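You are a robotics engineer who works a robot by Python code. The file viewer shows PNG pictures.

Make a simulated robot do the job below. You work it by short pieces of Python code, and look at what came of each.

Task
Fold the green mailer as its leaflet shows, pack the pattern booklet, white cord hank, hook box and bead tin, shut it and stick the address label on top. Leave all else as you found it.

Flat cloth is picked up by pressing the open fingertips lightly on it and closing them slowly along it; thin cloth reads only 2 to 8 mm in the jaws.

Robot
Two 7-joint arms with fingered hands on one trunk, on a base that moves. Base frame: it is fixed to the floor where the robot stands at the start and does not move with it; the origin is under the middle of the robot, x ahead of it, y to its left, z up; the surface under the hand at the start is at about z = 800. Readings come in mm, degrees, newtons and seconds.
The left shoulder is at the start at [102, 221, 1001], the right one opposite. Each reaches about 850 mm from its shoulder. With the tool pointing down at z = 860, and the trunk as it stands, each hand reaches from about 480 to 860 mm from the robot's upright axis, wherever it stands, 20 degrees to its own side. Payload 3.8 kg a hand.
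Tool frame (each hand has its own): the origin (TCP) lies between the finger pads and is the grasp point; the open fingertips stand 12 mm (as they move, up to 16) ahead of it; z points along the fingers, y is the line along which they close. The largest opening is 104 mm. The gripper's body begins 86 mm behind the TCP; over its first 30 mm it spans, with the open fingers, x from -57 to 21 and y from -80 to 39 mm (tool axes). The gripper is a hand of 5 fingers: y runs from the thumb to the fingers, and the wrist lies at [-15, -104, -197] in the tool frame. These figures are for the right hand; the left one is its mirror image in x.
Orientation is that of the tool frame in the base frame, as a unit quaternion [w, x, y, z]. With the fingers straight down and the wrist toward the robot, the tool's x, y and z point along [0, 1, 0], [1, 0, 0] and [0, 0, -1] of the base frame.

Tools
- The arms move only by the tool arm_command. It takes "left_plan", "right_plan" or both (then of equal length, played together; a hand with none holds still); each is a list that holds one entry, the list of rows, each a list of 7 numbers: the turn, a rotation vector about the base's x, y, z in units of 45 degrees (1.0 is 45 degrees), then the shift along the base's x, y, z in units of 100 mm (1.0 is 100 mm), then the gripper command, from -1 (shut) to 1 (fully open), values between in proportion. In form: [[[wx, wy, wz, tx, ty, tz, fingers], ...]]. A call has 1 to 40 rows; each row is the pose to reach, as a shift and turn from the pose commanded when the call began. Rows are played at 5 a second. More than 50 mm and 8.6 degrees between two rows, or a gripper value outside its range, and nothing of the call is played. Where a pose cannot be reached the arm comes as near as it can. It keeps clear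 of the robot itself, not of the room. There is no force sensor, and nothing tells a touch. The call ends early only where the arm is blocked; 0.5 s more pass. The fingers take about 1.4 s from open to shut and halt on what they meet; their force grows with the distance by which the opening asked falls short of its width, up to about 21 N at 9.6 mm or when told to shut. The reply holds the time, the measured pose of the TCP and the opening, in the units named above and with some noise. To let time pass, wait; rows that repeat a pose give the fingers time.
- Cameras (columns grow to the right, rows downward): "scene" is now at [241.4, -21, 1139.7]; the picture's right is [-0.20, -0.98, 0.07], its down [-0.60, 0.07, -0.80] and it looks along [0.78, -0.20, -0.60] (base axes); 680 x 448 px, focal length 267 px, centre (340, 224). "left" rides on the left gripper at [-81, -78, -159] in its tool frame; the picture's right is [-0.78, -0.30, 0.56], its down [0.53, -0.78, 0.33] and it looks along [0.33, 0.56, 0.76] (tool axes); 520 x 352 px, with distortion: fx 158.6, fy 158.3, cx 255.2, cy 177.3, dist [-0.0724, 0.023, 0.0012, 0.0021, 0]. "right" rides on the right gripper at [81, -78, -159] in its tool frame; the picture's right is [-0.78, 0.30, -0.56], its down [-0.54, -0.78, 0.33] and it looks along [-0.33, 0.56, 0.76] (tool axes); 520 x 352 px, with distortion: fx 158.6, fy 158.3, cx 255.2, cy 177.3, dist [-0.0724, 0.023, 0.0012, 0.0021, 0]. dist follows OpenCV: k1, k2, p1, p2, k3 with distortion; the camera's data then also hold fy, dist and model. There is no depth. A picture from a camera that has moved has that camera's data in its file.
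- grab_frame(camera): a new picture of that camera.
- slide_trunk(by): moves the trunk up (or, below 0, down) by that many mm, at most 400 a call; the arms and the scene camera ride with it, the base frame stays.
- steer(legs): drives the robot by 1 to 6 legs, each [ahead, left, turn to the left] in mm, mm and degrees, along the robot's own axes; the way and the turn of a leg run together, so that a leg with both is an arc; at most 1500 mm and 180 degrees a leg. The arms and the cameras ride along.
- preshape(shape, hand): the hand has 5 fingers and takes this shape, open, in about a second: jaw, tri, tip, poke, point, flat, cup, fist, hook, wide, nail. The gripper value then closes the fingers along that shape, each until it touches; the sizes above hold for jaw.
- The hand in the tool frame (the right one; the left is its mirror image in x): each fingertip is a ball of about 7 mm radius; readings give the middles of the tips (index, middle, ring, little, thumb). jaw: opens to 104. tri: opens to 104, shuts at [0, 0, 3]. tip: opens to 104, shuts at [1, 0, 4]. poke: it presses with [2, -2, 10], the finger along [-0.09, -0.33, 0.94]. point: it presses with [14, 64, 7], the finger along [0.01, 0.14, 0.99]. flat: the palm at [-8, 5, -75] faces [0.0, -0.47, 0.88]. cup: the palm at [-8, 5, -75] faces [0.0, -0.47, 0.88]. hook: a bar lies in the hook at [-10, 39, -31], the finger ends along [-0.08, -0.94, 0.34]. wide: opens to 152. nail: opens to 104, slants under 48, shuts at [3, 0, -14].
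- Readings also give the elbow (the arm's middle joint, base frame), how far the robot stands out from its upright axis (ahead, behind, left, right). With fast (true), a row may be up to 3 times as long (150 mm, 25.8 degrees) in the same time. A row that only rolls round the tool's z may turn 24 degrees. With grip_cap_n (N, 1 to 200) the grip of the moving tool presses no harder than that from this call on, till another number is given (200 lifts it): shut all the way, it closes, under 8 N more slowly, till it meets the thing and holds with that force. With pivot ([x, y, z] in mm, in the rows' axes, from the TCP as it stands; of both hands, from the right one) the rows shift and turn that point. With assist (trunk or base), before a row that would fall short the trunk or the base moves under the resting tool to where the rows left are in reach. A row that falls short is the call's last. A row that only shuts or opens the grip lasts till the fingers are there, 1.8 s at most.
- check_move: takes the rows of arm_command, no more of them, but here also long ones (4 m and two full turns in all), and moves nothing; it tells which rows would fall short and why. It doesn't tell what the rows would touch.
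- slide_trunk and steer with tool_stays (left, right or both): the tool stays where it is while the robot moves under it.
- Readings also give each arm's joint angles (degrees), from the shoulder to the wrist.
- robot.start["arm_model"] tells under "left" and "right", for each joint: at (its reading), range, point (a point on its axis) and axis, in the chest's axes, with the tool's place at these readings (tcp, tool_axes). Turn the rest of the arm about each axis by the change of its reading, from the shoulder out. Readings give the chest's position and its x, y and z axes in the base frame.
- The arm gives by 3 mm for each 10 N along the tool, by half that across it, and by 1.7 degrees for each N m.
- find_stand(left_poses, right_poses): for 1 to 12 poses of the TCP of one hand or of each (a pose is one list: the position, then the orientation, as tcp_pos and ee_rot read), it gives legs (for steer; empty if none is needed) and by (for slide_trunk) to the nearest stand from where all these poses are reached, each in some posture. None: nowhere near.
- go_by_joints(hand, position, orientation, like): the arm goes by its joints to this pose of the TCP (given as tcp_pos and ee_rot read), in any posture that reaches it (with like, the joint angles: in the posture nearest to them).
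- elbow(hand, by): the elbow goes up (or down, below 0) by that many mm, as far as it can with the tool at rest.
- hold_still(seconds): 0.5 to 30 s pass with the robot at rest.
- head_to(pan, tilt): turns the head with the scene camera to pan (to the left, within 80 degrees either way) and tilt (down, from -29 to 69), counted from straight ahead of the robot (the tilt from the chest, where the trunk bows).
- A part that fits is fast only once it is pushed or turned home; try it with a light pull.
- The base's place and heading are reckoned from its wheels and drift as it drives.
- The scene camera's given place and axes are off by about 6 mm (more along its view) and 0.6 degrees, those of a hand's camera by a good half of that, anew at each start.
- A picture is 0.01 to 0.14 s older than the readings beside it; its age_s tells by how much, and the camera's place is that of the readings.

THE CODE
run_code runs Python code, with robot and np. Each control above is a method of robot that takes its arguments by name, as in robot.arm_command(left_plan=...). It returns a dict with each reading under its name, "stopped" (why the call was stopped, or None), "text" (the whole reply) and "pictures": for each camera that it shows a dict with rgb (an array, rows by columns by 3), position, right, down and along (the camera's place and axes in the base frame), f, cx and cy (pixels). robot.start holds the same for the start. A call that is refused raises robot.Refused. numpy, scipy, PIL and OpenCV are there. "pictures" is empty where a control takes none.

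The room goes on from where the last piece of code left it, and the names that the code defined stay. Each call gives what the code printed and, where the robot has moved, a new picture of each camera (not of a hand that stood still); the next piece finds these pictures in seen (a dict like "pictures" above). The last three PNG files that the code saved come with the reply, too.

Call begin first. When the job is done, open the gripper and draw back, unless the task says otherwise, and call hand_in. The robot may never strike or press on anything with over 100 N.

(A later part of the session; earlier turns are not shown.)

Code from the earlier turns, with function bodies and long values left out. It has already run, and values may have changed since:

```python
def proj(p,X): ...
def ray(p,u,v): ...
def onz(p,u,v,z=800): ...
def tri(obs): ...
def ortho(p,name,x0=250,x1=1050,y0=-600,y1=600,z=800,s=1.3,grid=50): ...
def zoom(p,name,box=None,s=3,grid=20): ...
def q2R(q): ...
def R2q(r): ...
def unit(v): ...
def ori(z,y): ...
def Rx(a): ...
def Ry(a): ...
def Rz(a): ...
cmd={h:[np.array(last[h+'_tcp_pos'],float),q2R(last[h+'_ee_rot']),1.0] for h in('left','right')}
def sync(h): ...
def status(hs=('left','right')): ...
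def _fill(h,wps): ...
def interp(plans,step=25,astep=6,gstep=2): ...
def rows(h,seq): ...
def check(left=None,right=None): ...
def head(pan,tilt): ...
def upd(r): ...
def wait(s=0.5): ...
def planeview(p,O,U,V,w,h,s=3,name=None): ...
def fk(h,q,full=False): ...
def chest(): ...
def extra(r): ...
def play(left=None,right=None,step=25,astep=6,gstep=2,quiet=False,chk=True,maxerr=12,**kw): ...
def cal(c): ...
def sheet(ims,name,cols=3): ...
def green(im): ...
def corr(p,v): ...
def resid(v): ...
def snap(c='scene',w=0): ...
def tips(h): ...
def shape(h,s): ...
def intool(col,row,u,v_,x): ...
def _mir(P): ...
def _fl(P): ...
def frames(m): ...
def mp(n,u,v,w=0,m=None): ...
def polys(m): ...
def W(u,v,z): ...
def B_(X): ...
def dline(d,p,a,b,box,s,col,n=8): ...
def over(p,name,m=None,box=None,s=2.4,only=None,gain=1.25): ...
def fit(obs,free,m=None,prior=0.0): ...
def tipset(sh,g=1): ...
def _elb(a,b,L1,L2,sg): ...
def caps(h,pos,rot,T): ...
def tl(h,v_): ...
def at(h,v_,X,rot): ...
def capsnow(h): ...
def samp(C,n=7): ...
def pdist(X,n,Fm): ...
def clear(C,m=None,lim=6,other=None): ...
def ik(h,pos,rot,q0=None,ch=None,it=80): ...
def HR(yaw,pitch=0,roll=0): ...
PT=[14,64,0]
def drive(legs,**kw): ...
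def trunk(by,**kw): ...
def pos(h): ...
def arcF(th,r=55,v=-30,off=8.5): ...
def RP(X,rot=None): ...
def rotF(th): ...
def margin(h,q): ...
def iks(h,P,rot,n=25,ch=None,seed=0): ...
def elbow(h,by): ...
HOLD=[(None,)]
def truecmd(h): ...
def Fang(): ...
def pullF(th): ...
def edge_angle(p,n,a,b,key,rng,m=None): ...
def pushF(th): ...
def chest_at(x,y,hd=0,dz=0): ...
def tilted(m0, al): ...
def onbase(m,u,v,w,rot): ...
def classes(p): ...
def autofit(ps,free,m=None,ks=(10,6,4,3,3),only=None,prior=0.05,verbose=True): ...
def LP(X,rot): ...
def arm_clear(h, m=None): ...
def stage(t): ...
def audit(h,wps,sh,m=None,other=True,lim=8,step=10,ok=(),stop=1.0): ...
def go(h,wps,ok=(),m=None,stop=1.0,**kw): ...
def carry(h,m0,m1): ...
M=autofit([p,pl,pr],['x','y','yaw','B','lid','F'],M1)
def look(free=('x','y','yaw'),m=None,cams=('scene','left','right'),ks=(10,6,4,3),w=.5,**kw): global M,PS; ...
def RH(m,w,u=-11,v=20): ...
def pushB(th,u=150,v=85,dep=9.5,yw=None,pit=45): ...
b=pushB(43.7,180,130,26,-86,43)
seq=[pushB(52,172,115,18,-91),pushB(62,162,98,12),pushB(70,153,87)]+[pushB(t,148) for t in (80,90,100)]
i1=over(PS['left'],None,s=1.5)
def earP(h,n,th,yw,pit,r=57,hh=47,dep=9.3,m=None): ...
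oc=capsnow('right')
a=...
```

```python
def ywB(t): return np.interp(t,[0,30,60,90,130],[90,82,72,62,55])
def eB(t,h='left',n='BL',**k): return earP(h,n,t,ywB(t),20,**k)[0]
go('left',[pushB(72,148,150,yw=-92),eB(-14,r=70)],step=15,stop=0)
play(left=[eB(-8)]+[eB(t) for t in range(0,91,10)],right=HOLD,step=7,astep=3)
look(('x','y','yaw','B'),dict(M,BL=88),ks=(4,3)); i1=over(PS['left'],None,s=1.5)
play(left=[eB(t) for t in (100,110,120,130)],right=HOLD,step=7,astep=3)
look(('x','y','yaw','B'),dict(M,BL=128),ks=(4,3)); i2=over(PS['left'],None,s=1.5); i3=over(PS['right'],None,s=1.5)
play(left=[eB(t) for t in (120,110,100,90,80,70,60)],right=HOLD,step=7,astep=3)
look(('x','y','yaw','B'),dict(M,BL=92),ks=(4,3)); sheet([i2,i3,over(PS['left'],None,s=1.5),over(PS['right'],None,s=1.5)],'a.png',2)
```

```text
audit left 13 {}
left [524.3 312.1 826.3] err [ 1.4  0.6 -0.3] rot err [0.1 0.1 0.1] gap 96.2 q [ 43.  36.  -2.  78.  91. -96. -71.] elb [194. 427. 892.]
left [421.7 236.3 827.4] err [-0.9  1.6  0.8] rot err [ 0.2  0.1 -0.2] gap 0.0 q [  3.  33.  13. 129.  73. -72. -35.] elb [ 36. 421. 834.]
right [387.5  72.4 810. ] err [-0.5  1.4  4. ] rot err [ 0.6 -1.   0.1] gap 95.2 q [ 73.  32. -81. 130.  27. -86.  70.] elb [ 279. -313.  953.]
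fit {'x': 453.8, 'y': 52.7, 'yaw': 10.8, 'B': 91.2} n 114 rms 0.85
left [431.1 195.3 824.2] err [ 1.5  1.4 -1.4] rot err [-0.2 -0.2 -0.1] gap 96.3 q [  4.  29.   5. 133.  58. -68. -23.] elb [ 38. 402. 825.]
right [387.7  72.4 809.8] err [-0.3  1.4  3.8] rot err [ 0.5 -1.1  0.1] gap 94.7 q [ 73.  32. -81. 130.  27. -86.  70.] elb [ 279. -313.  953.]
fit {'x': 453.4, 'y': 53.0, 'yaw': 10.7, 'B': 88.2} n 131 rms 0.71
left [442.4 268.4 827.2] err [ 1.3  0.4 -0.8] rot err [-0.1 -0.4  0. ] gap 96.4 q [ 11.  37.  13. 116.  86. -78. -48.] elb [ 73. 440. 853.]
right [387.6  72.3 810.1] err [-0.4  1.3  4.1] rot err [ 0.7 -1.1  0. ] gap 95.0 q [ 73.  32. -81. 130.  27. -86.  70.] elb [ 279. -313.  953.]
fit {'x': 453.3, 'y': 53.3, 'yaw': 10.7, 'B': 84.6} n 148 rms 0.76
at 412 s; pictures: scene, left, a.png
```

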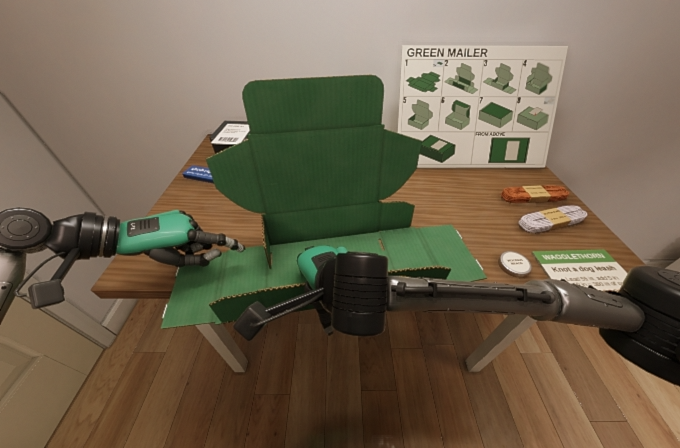

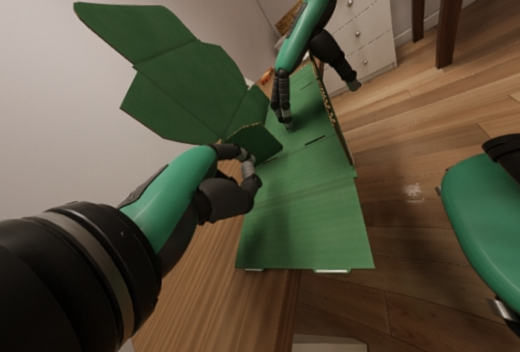

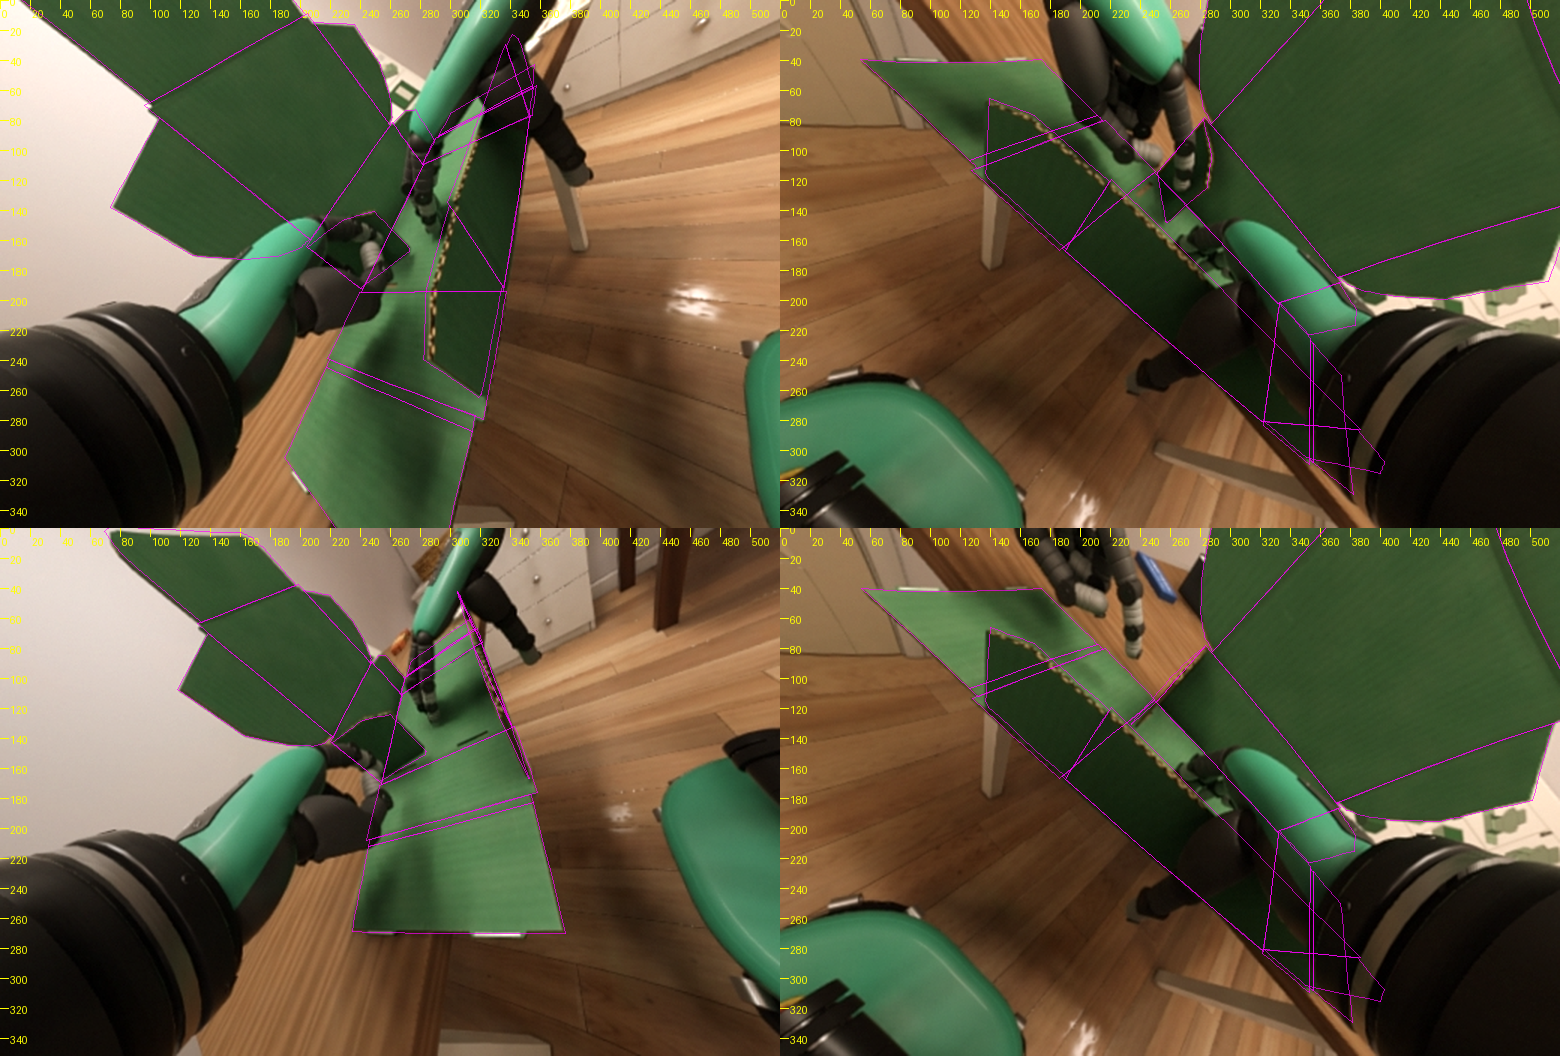

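```python
def eF(t,h='left',n='FL',**k): return earP(h,n,t,np.interp(t,[0,128],[78,72]),20,**k)[0]
a=eF(-16,r=58)
go('left',[(cmd['left'][0]+[-10,10,70],),(a[0]+[0,0,70],a[1]),a],step=20)
play(left=[eF(-8)]+[eF(t) for t in range(0,91,10)],right=HOLD,step=7,astep=3)
look(('x','y','yaw','B'),dict(M,FL=88),ks=(4,3))
play(left=[eF(t) for t in (100,110,120,130)],right=HOLD,step=7,astep=3)
look(('x','y','yaw','B'),dict(M,FL=128),ks=(4,3)); i2=over(PS['left'],None,s=1.5); i3=over(PS['right'],None,s=1.5)
play(left=[eF(t) for t in (120,110,100,90,80,70,60)],right=HOLD,step=7,astep=3)
look(('x','y','yaw','B','F'),dict(M,FL=92),ks=(4,3)); sheet([i2,i3,over(PS['left'],None,s=1.5),over(PS['right'],None,s=1.5)],'a.png',2)
```

```text
audit left 27 {}
left [311.6 260.9 824.5] err [-0.8 -0.3 -2.2] rot err [ 0.1 -0.3  0.3] gap 96.4 q [-13.  26.  31. 136.  91. -88. -54.] elb [-37. 397. 836.]
left [396.7 233.4 825.9] err [ 0.1  1.1 -0.5] rot err [ 0.1 -0.3  0. ] gap 0.0 q [  4.  31.  15. 126.  81. -81. -46.] elb [ 43. 412. 831.]
right [389.6  71.5 809.3] err [1.6 0.5 3.3] rot err [ 0.6 -1.3 -0.2] gap 94.9 q [ 73.  32. -81. 130.  27. -86.  70.] elb [ 281. -310.  951.]
fit {'x': 460.3, 'y': 49.8, 'yaw': 6.8, 'B': 83.9} n 118 rms 0.96
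left [411.9 194.6 826.7] err [0.6 2.1 0.3] rot err [ 0.1 -0.1 -0.2] gap 0.2 q [ 10.  31.   6. 125.  78. -80. -43.] elb [ 64. 410. 829.]
right [389.9  71.7 808.9] err [1.9 0.7 2.9] rot err [ 0.6 -1.3 -0.2] gap 94.9 q [ 73.  32. -81. 129.  27. -86.  70.] elb [ 281. -310.  951.]
fit {'x': 461.0, 'y': 50.5, 'yaw': 6.5, 'B': 83.9} n 141 rms 0.92
left [404.9 261.7 826. ] err [ 1.1  2.6 -0.5] rot err [-0.2  0.   0.2] gap 0.2 q [  8.  34.  16. 119.  88. -86. -53.] elb [ 59. 428. 842.]
right [389.7  71.7 809. ] err [1.7 0.7 3. ] rot err [ 0.6 -1.3 -0.2] gap 94.8 q [ 73.  32. -81. 129.  27. -86.  70.] elb [ 281. -310.  951.]
fit {'x': 460.7, 'y': 49.9, 'yaw': 6.6, 'B': 84.2, 'F': 90.2} n 148 rms 0.74
at 439 s; pictures: scene, left, a.png
```

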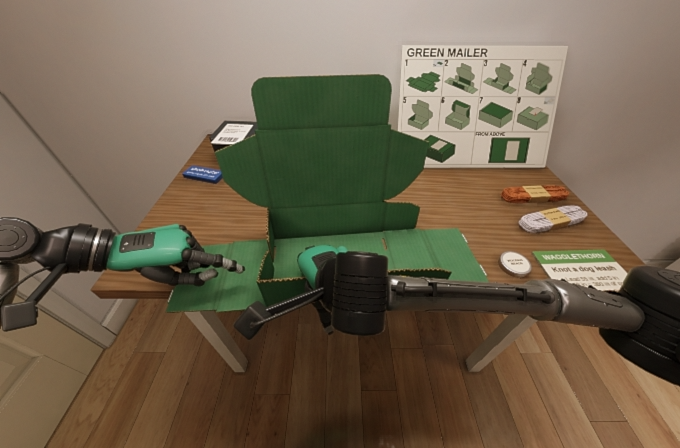

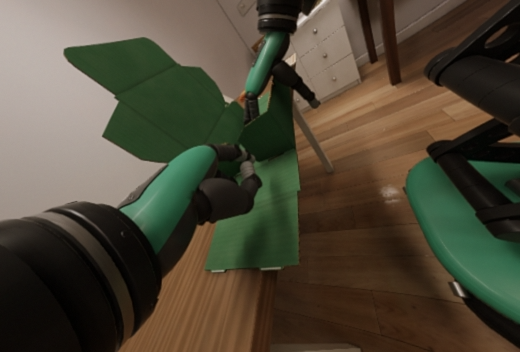

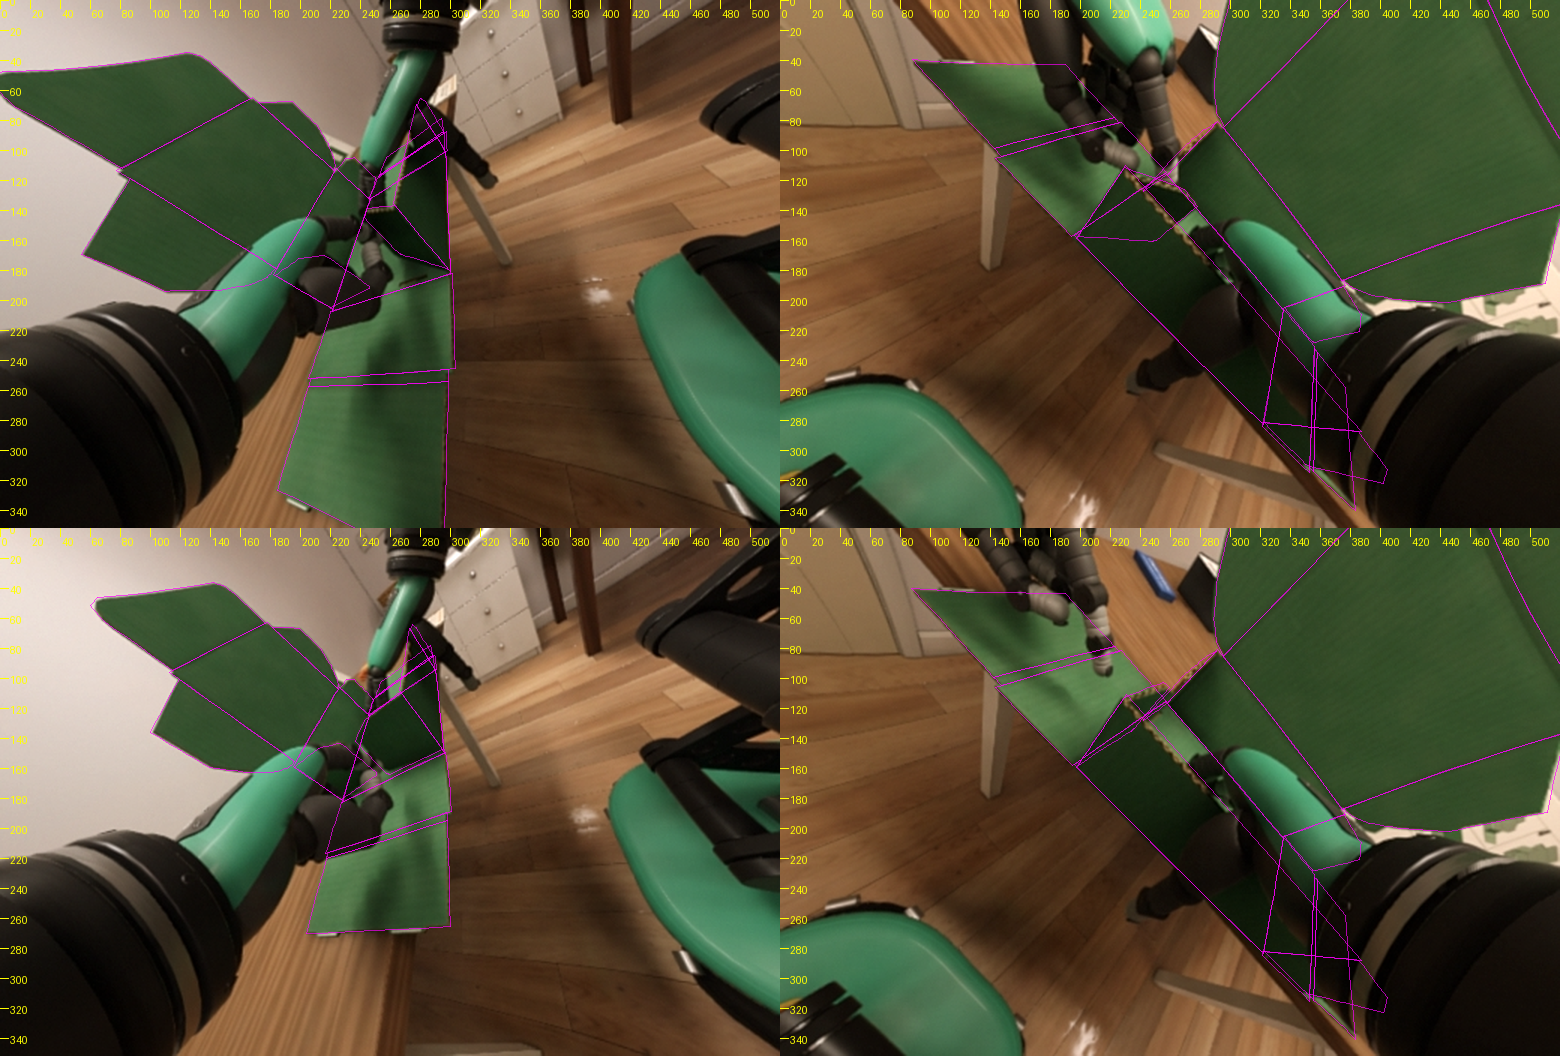

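```python
go('left',[(cmd['left'][0]+[0,10,80],HR(-70,5))])
look(('x','y','yaw','B','F'),ks=(4,3))
for n,su in(('FL',-1),('BL',1)):
    print(n,[edge_angle(PS[c],n,(su*153.5,120),(su*150.5,162),n,np.arange(70,110,1.)) for c in PS])
sheet([over(PS['scene'],None,box=(220,190,340,320),s=6,gain=1.8),over(PS['left'],None,box=(220,80,380,240),s=4.8,gain=1.8)],'a.png',2)
```

```text
audit left 9 {}
left [405.9 268.1 905.9] err [ 2.1 -1.  -0.6] rot err [-0.1  0.   0.1] gap 0.2 q [ 28.  46.   7. 122.  88. -97. -34.] elb [130. 468. 894.]
fit {'x': 460.4, 'y': 50.2, 'yaw': 6.6, 'B': 84.3, 'F': 90.2} n 190 rms 0.66
FL [97.0, 94.0, 98.0]
BL [97.0, 93.0, 100.0]
at 446 s; pictures: scene, left, a.png
```

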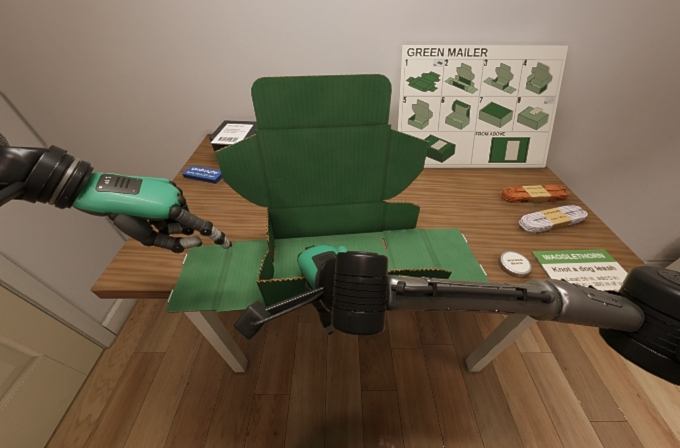

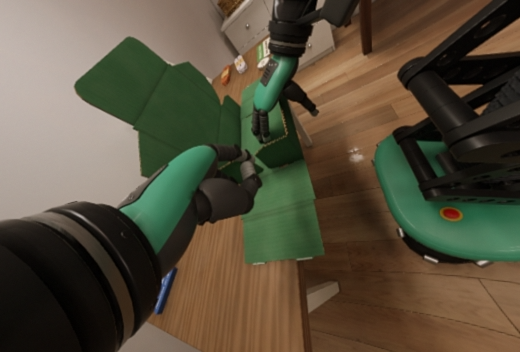

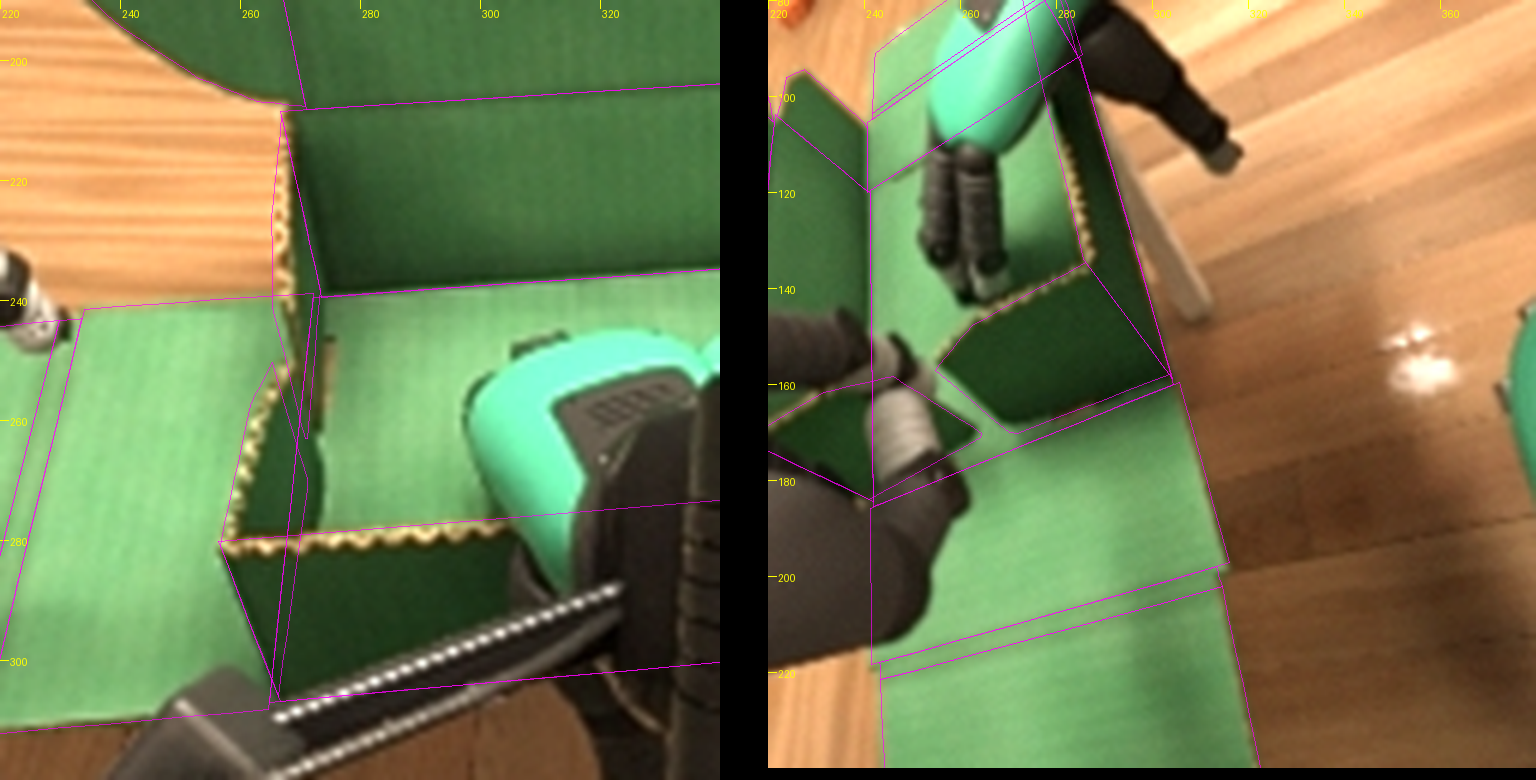

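```python
M.update(FL=95,BL=95)
c=cmd['right'][0]
go('right',[(c+[0,0,20],),(c+[0,0,135],),([430,-170,960],HR(55,15))],ok=('base','table'))
go('left',[(cmd['left'][0]+[10,0,50],)]); shape('left','jaw'); shape('right','point')
look(('x','y','yaw','B','F'),ks=(4,3))
def LH(w,u=-8,v=25,yw=-80,pit=0,g=1): return (*onbase(M,u,v,w,HR(yw,pit)),g)
print(clear(caps('left',*LH(12.5)[:2],tipset('jaw',1)),M,lim=30))
go('left',[LH(135),LH(22)])
play(left=[LH(14),LH(8)],step=4); print(B_(tips('left')))
look(('x','y','yaw','B','F'),ks=(4,3)); over(PS['right'],'a.png',s=2.6)
```

```text
audit right 39 {'base': (('middle2', 5.5), 0), 'table': (('middle2', 7.8), 0)}
right [ 430.8 -170.6  959.6] err [ 0.8 -0.6 -0.4] rot err [-0.1 -0.1 -0.1] gap 94.9 q [ 60.  90. -40. 127. 113. -47. -24.] elb [  80. -481. 1086.]
audit left 6 {}
left [415.  269.  957.1] err [ 1.2 -0.1  0.6] rot err [-0.   0.1  0.1] gap 0.2 q [ 40.  51.   2. 118.  94. -98. -29.] elb [157. 482. 925.]
left jaw 94.8 [[-5.5, 59.0, 3.5], [10.4, 50.6, 4.0], [27.5, 52.7, 2.6], [43.0, 46.0, -14.3], [-1.1, -54.1, 3.5]]
right point 0.0 [[12.7, 61.8, 2.7], [-10.9, -6.7, -55.3], [-25.9, -9.9, -58.0], [-36.5, -10.6, -60.0], [18.6, 32.0, -25.8]]
fit {'x': 461.1, 'y': 49.8, 'yaw': 6.6, 'B': 84.2, 'F': 90.2} n 274 rms 0.7
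{'base': ('thumb2', 0.2), 'B': ('little2', 25.7), 'FL': ('thumb2', 17.3), 'BL': ('thumb2', 25.8), 'L': ('thumb2', 26.8), 'table': ('thumb2', 2.5)}
audit left 32 {}
left [449.9  73.6 822.3] err [-0.4 -0.1 -1.2] rot err [ 0.   0.  -0.2] gap 97.7 q [ 50.  31. -38. 112.  66. -83. -21.] elb [225. 392. 885.]
left [450.7  73.9 812.4] err [0.4 0.2 2.9] rot err [-0.6 -0.6 -0.2] gap 97.2 q [ 49.  32. -38. 111.  66. -81. -22.] elb [218. 396. 885.]
[[ -2.9 -34.  809.6]
 [ 13.7 -30.3 809.6]
 [ 30.2 -28.7 812.4]
 [ 44.3 -22.4 832.4]
 [-18.   83.5 809.1]]
fit {'x': 461.3, 'y': 49.3, 'yaw': 6.6, 'B': 84.6, 'F': 81.5} n 208 rms 0.69
at 467 s; pictures: scene, right, left, a.png
```

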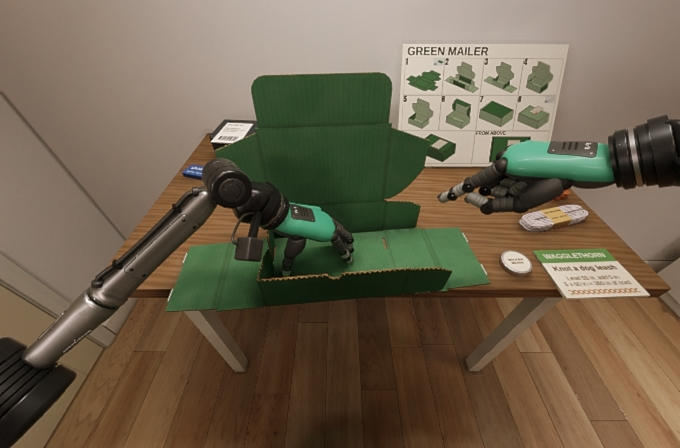

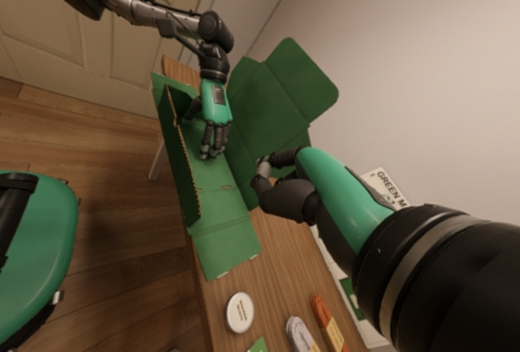

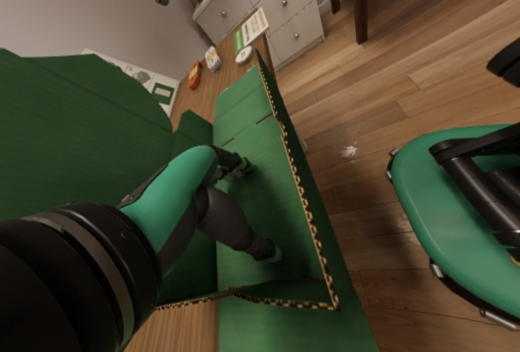

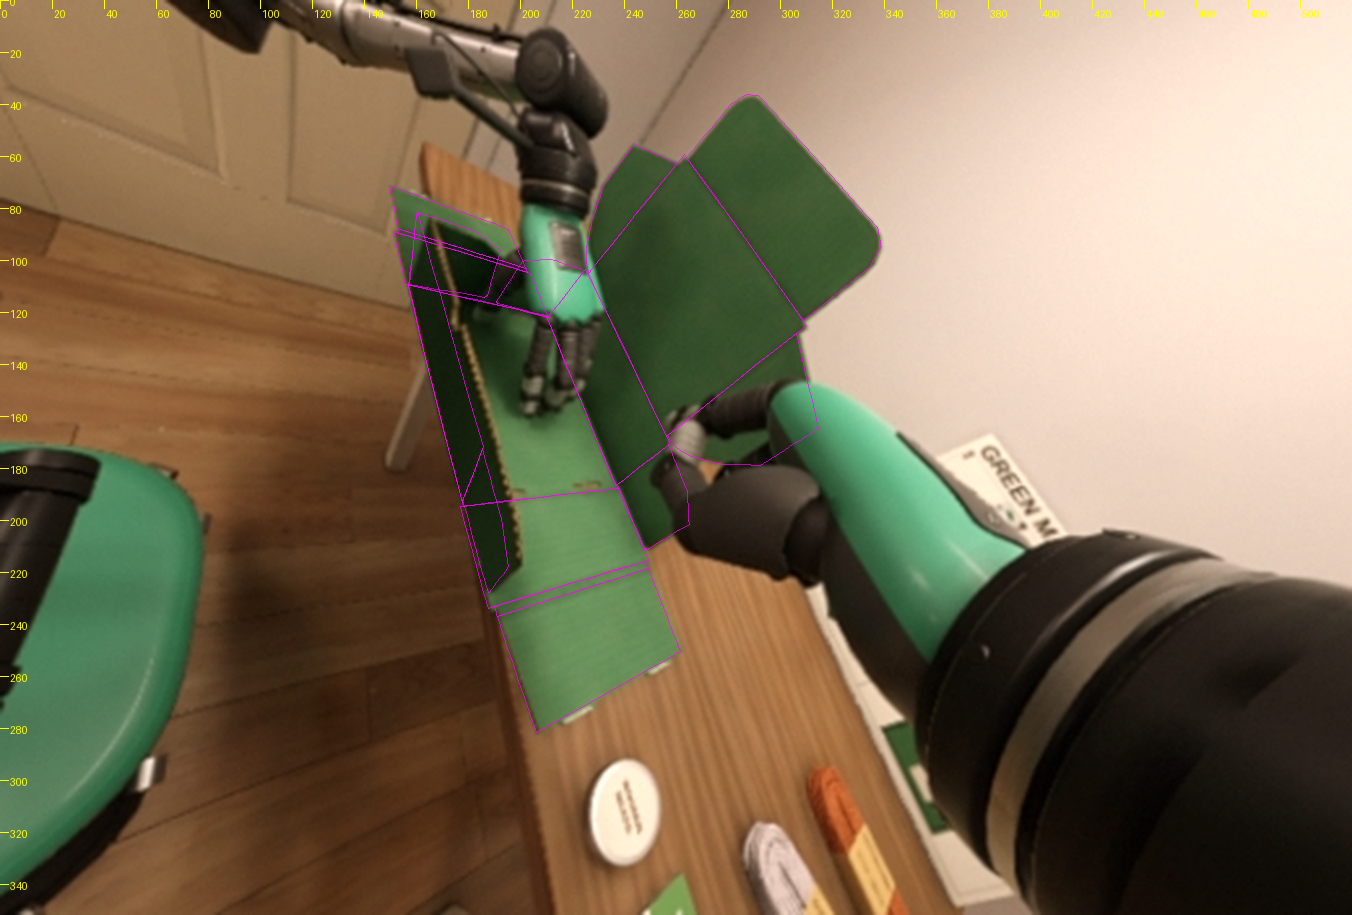

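```python
M['F']=90
M1=dict(M,x=446,yaw=2)
P1,r1=carry('left',M,M1); m0=dict(M)
play(left=[(P1+[0,0,1],r1)],step=2,astep=.7)
look(('x','y','yaw','B'),dict(M,x=452,yaw=4)); print(B_(tips('left')))
```

```text
left [439.8  74.9 813.6] err [2.8 0.4 3.1] rot err [-0.5 -0.4  0.5] gap 98.1 q [ 48.  33. -38. 113.  68. -82. -25.] elb [217. 401. 882.]
fit {'x': 461.6, 'y': 49.6, 'yaw': 6.6, 'B': 84.8} n 205 rms 0.65
[[-19.5 -33.  810.7]
 [ -4.4 -30.9 810.2]
 [ 13.9 -30.1 813.5]
 [ 28.4 -24.9 833.4]
 [-26.2  84.9 812. ]]
at 469 s; pictures: scene, left
```

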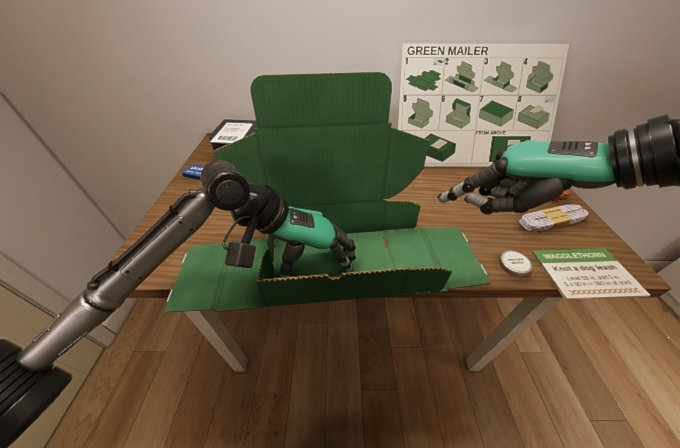

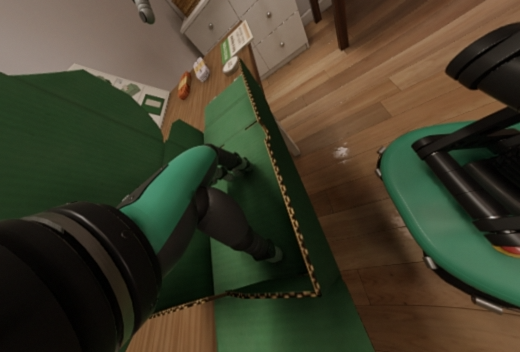

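```python
go('left',[(cmd['left'][0]+[0,0,14],),LH(26,-22,35)],ok=('base','table'),step=10)
shape('right','jaw')
def RS(w,u=-76,v=-85,g=-.1,yw=6,pit=3): return (*onbase(M,u,v,w,HR(yw,pit)),g)
go('right',[RS(130)]); wait(1)
go('right',[RS(26)],step=15)
print(B_(tips('right')))
play(right=[RS(26,-76-22-22)],step=4)
look(('x','y','yaw','B'),dict(M,x=446,yaw=3))
```

```text
audit left 3 {'base': (('thumb2', 3.7), 0), 'table': (('thumb2', 6.0), 0)}
left [435.9  82.9 828.5] err [0.2 1.1 1. ] rot err [-0.   0.1 -0. ] gap 98.0 q [ 49.  34. -37. 115.  67. -83. -20.] elb [216. 405. 890.]
right jaw 98.2 [[6.3, 59.1, 2.6], [-11.0, 54.6, 5.1], [-27.0, 49.1, 2.3], [-43.0, 47.6, -14.6], [1.4, -54.5, 3.1]]
audit right 14 {}
right [396.2 -42.4 931.6] err [0.3 1.2 0.1] rot err [-0.2 -0.1 -0. ] gap 45.7 q [ 78.  48. -57. 142.  51. -98.  66.] elb [ 252. -386. 1002.]
audit right 11 {}
right [398.1 -43.  826.5] err [ 2.2  0.6 -1. ] rot err [-0.2 -0.1 -0. ] gap 46.6 q [ 65.  52. -68. 141.  32. -86.  67.] elb [ 216. -400.  963.]
[[ -43.1  -75.4  823.8]
 [ -42.6  -92.4  824. ]
 [ -39.8 -108.5  828.6]
 [ -37.6 -124.3  842. ]
 [-105.8  -88.1  821.2]]
CHECK (11 rows): right hand would fall short: row 6, 7, 8, 9, 10, 11 (row 6: joint 4 at its end (1 is at the shoulder); short by 5.0 mm and 0.0 degrees; the last pose is in reach with the trunk moved by 50.0 mm; with assist the robot looks for a place from which the rows are in reach)
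right fingertips at the last pose, as now bent (base frame): [[382.0, -36.0, 824.0], [385.0, -53.0, 824.0], [389.0, -68.0, 828.0], [394.0, -84.0, 841.0], [322.0, -56.0, 822.0]]
Traceback (most recent call last):
  File "code64", line 8, in <module>
    play(right=[RS(26,-76-22-22)],step=4)
    ~~~~^^^^^^^^^^^^^^^^^^^^^^^^^^^^^^^^^
  File "code9", line 9, in play
    print('CHECK (%d rows):'%len(idx),t); raise RuntimeError('not in reach, nothing moved')
                                          ^^^^^^^^^^^^^^^^^^^^^^^^^^^^^^^^^^^^^^^^^^^^^^^^^
RuntimeError: not in reach, nothing moved
at 479 s; pictures: scene, right, left
```

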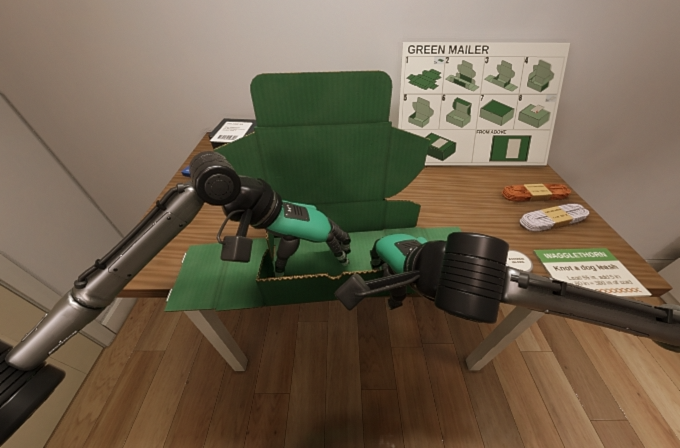

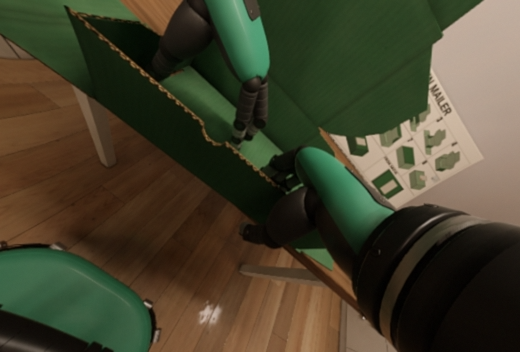

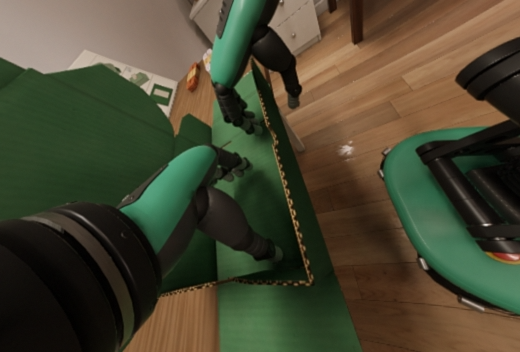

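```python
w=[RS(26,-120,yw=6,pit=-9)]
print(clear(caps('right',*RS(26,-98,yw=6,pit=-4)[:2],tipset('jaw',-.1)),M,lim=15))
play(right=w,step=4)
print(B_(tips('right')))
look(('x','y','yaw','B'),dict(M,x=446,yaw=3))
```

```text
{'base': ('middle2', 11.8), 'F': ('index2', -0.2), 'FR': ('ring2', 5.3), 'table': ('middle2', 14.1)}
right [353.5 -47.9 827.2] err [ 1.3  0.7 -0.3] rot err [-0.   0.1 -0.1] gap 46.5 q [ 66.  51. -66. 141.  46. -94.  67.] elb [ 225. -397.  969.]
[[ -90.8  -76.   818.7]
 [ -88.7  -92.3  818.3]
 [ -85.  -108.3  822.5]
 [ -80.  -123.8  835.4]
 [-151.1  -87.8  828.8]]
fit {'x': 445.2, 'y': 46.5, 'yaw': 3.0, 'B': 85.2} n 117 rms 0.8
at 487 s; pictures: scene, right
```

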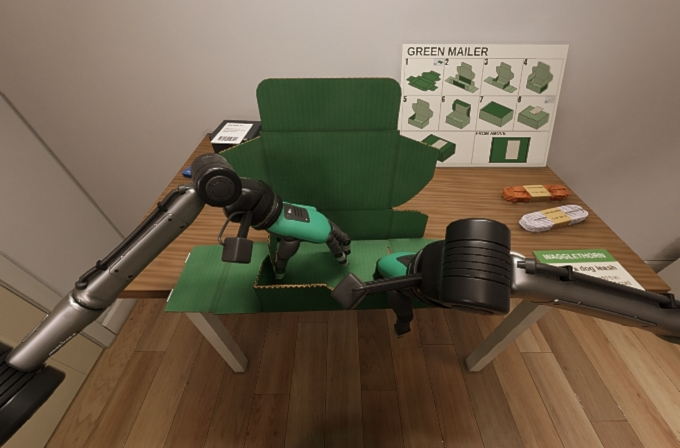

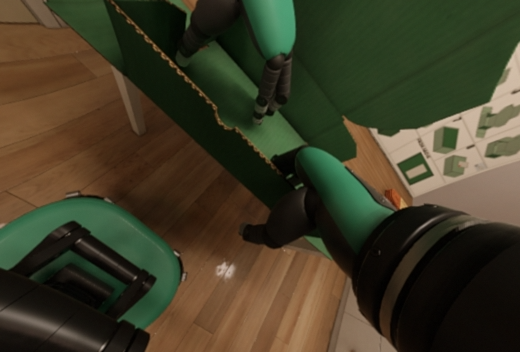

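```python
go('right',[RS(28,-78,pit=-6),RS(125,-76,pit=-6),([430,-190,960],HR(60,15))],ok=('F','FR'),step=20)
shape('right','point')
go('left',[LH(22,-4,25,-84)]); play(left=[LH(14,-4,25,-84),LH(8,-4,25,-84)],step=4)
look(('x','y','yaw','B'),ks=(4,3))
def eBR(t,**k): return earP('right','BR',t,np.interp(t,[0,30,60,90,130],[82,76,70,62,55]),20,**k)[0]
a=eBR(-14,r=62); b=eBR(-14,r=105)
go('right',[(b[0]+[-60,-20,60],b[1]),(b[0]+[0,0,10],b[1]),a],step=20)
play(right=[eBR(-8)]+[eBR(t) for t in list(range(0,121,10))+[127]],left=HOLD,step=7,astep=3)
look(('x','y','yaw','B'),dict(M,BR=126),ks=(4,3)); i2=over(PS['left'],None,s=1.5); i3=over(PS['right'],None,s=1.5)
play(right=[eBR(t) for t in (120,110,100,90,80,70,60)],left=HOLD,step=7,astep=3)
look(('x','y','yaw','B'),dict(M,BR=92),ks=(4,3)); sheet([i2,i3,over(PS['left'],None,s=1.5),over(PS['right'],None,s=1.5)],'a.png',2)
```

```text
audit right 30 {'F': (('index2', 5.6), 0)}
right [ 430.1 -188.5  958.7] err [ 0.1  1.5 -1.3] rot err [0.3 0.1 0.2] gap 46.9 q [ 60.  91. -40. 122. 123. -51. -37.] elb [  75. -477. 1088.]
right point 0.2 [[15.2, 65.2, -1.8], [-8.9, -6.9, -55.4], [-24.8, -10.6, -57.5], [-37.9, -10.0, -60.8], [18.6, 32.8, -26.7]]
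audit left 2 {}
left [440.   72.2 822.1] err [ 0.1  0.9 -1.4] rot err [ 0.1 -0.1 -0.1] gap 98.0 q [ 51.  31. -39. 111.  70. -84. -28.] elb [226. 390. 891.]
left [439.   72.3 813.3] err [-0.9  1.   3.8] rot err [-0.7 -0.3 -0.1] gap 97.3 q [ 49.  32. -39. 111.  70. -82. -29.] elb [224. 396. 889.]
fit {'x': 445.0, 'y': 45.7, 'yaw': 2.9, 'B': 84.6} n 186 rms 0.83
audit right 27 {}
right [ 568.4 -185.1  823.4] err [ 1.5 -1.8 -0.7] rot err [ 0.1 -0.   0.1] gap 0.2 q [ 68.  46. -48.  65. 118. -79. -79.] elb [ 242. -382.  971.]
left [440.6  71.5 812.3] err [0.7 0.2 2.8] rot err [-0.8 -0.5 -0.2] gap 98.1 q [ 49.  32. -39. 110.  70. -82. -29.] elb [220. 396. 887.]
right [ 460.6 -100.4  830.1] err [ 0.9 -0.5 -1.1] rot err [0.3 0.  0.3] gap 96.2 q [ 50.  72. -51. 121.  95. -33. -28.] elb [ 133. -458. 1005.]
fit {'x': 444.7, 'y': 45.5, 'yaw': 3.0, 'B': 88.3} n 120 rms 0.77
left [440.6  71.4 812.6] err [0.7 0.1 3.1] rot err [-0.9 -0.5 -0.2] gap 98.2 q [ 49.  32. -39. 110.  70. -82. -29.] elb [220. 396. 887.]
right [ 481.2 -166.7  827.7] err [-0.2 -0.5 -0.2] rot err [0.1 0.2 0.1] gap 0.1 q [ 49.  68. -43. 102. 121. -54. -64.] elb [ 141. -451.  991.]
fit {'x': 444.1, 'y': 46.2, 'yaw': 2.9, 'B': 87.2} n 100 rms 0.79
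at 514 s; pictures: scene, right, left, a.png
```

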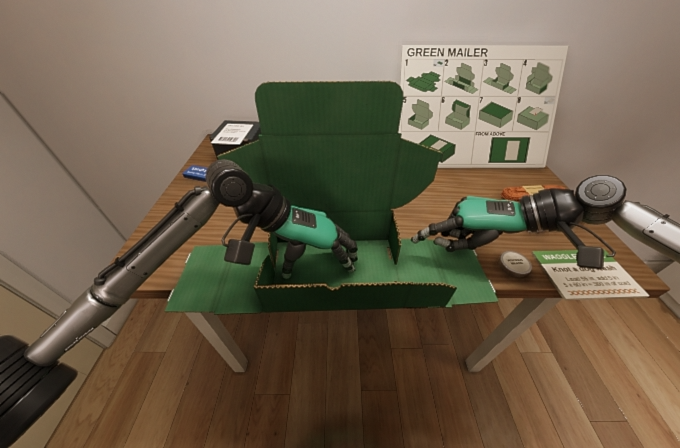

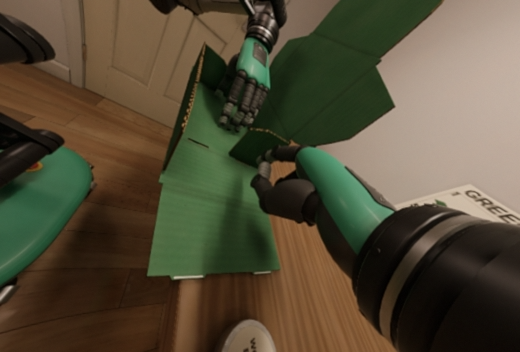

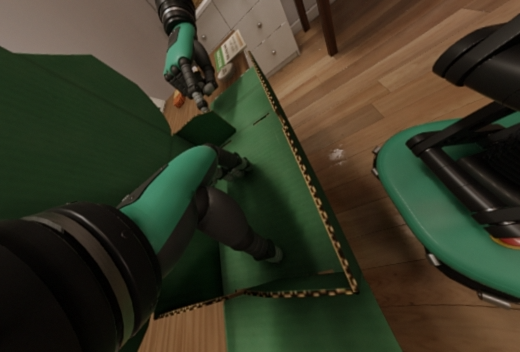

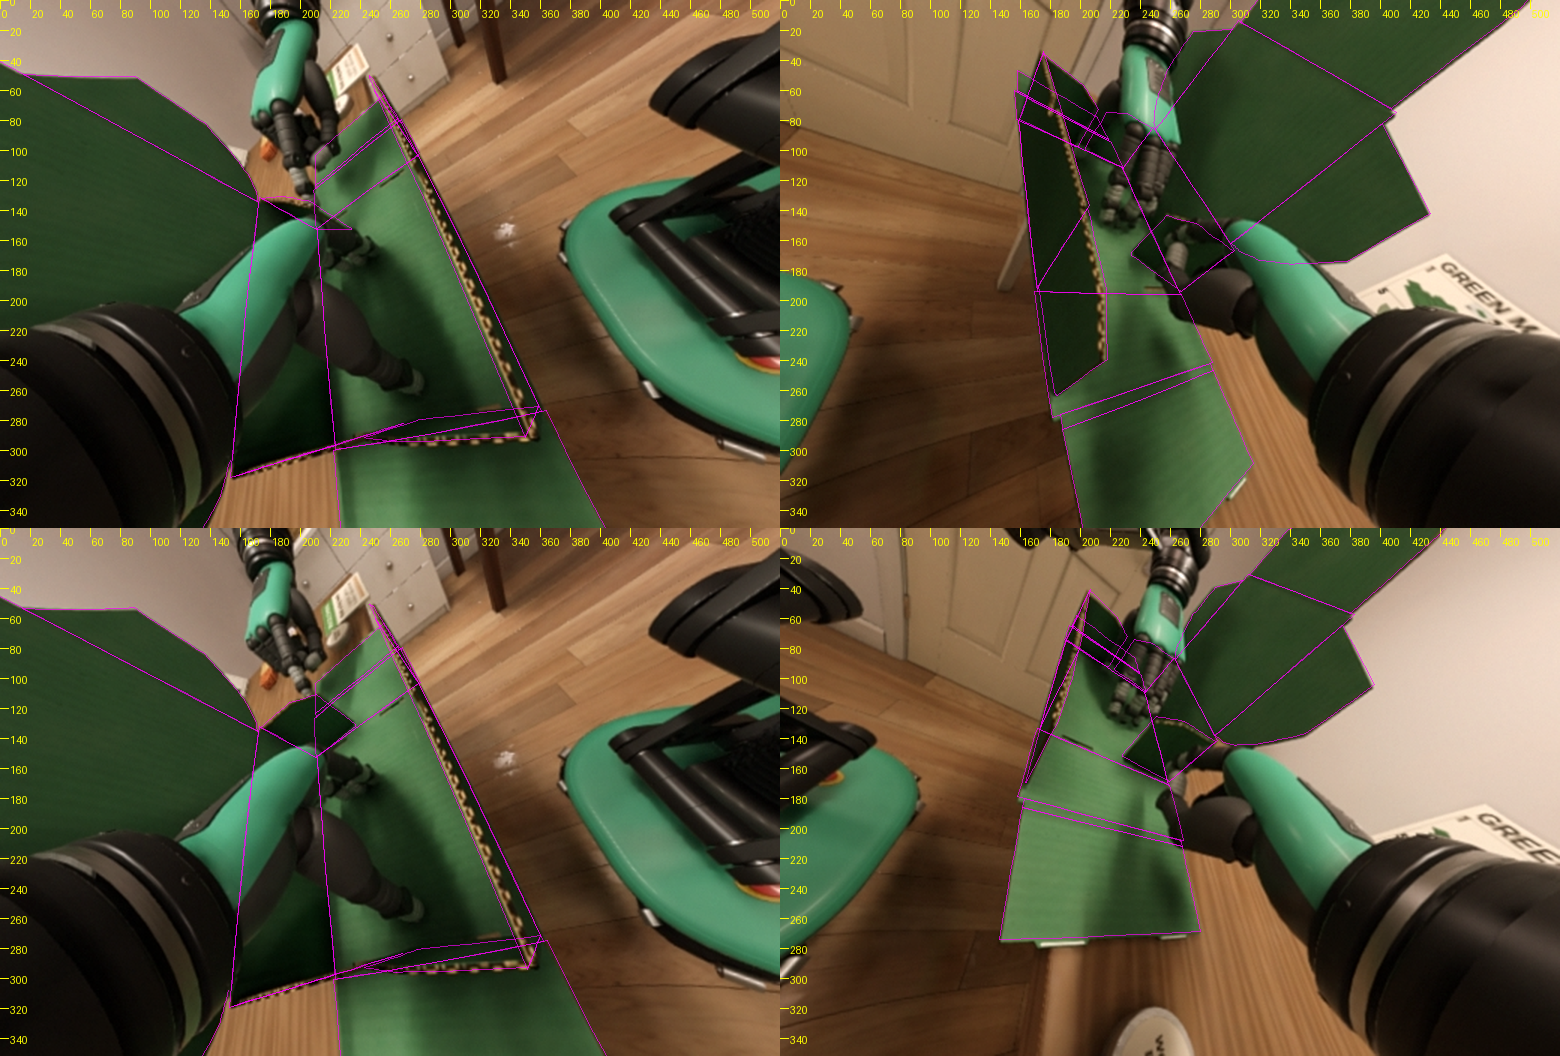

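```python
def eFR(t,**k): return earP('right','FR',t,np.interp(t,[0,128],[80,72]),20,**k)[0]
a=eFR(-16,r=58)
go('right',[(cmd['right'][0]+[-10,-10,70],),(a[0]+[0,0,70],a[1]),a],step=20)
play(right=[eFR(-8)]+[eFR(t) for t in list(range(0,121,10))+[128]],left=HOLD,step=7,astep=3)
look(('x','y','yaw','B'),dict(M,FR=127),ks=(4,3)); i2=over(PS['left'],None,s=1.5); i3=over(PS['right'],None,s=1.5)
play(right=[eFR(t) for t in (120,110,100,90,80,70,60)],left=HOLD,step=7,astep=3)
look(('x','y','yaw','B'),dict(M,FR=92),ks=(4,3)); sheet([i2,i3,over(PS['left'],None,s=1.5),over(PS['right'],None,s=1.5)],'a.png',2)
for n,su in(('FR',-1),('BR',1)):
    print(n,[edge_angle(PS[c],n,(su*153.5,-120),(su*150.5,-162),n,np.arange(70,110,1.)) for c in PS])
print('F',[edge_angle(PS[c],'F',(-155.8,-100),(-155.8,100),'F',np.arange(75,100,.5)) for c in PS])
```

```text
audit right 27 {}
right [ 360.3 -189.   825.7] err [ 2.3 -0.2 -0.9] rot err [ 0.2  0.  -0.2] gap 0.1 q [ 39.  93. -47. 119. 145. -50. -88.] elb [  70. -479. 1087.]
left [440.8  71.3 812.2] err [0.9 0.  2.7] rot err [-0.8 -0.5 -0.2] gap 97.5 q [ 49.  32. -39. 110.  70. -82. -29.] elb [220. 396. 887.]
right [ 423.  -105.9  824.9] err [ 2.2 -1.5 -1.7] rot err [ 0.2 -0.1  0.3] gap 96.0 q [ 49.  73. -50. 118. 117. -43. -56.] elb [ 129. -459. 1006.]
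fit {'x': 444.0, 'y': 45.7, 'yaw': 2.9, 'B': 86.6} n 127 rms 0.96
left [440.9  71.4 812.6] err [1.  0.1 3.1] rot err [-0.9 -0.5 -0.1] gap 98.2 q [ 49.  32. -39. 110.  70. -82. -29.] elb [219. 395. 886.]
right [ 424.6 -169.7  826. ] err [ 2.  -0.2 -0.6] rot err [ 0.2 -0.2  0.1] gap 96.0 q [ 45.  78. -45. 110. 130. -53. -73.] elb [ 111. -466. 1026.]
fit {'x': 444.4, 'y': 46.3, 'yaw': 3.1, 'B': 87.6} n 116 rms 0.66
FR [88.0, 88.0, 94.0]
BR [90.0, 94.0, 109.0]
F [88.0, 88.5, 87.0]
at 528 s; pictures: scene, right, a.png
```

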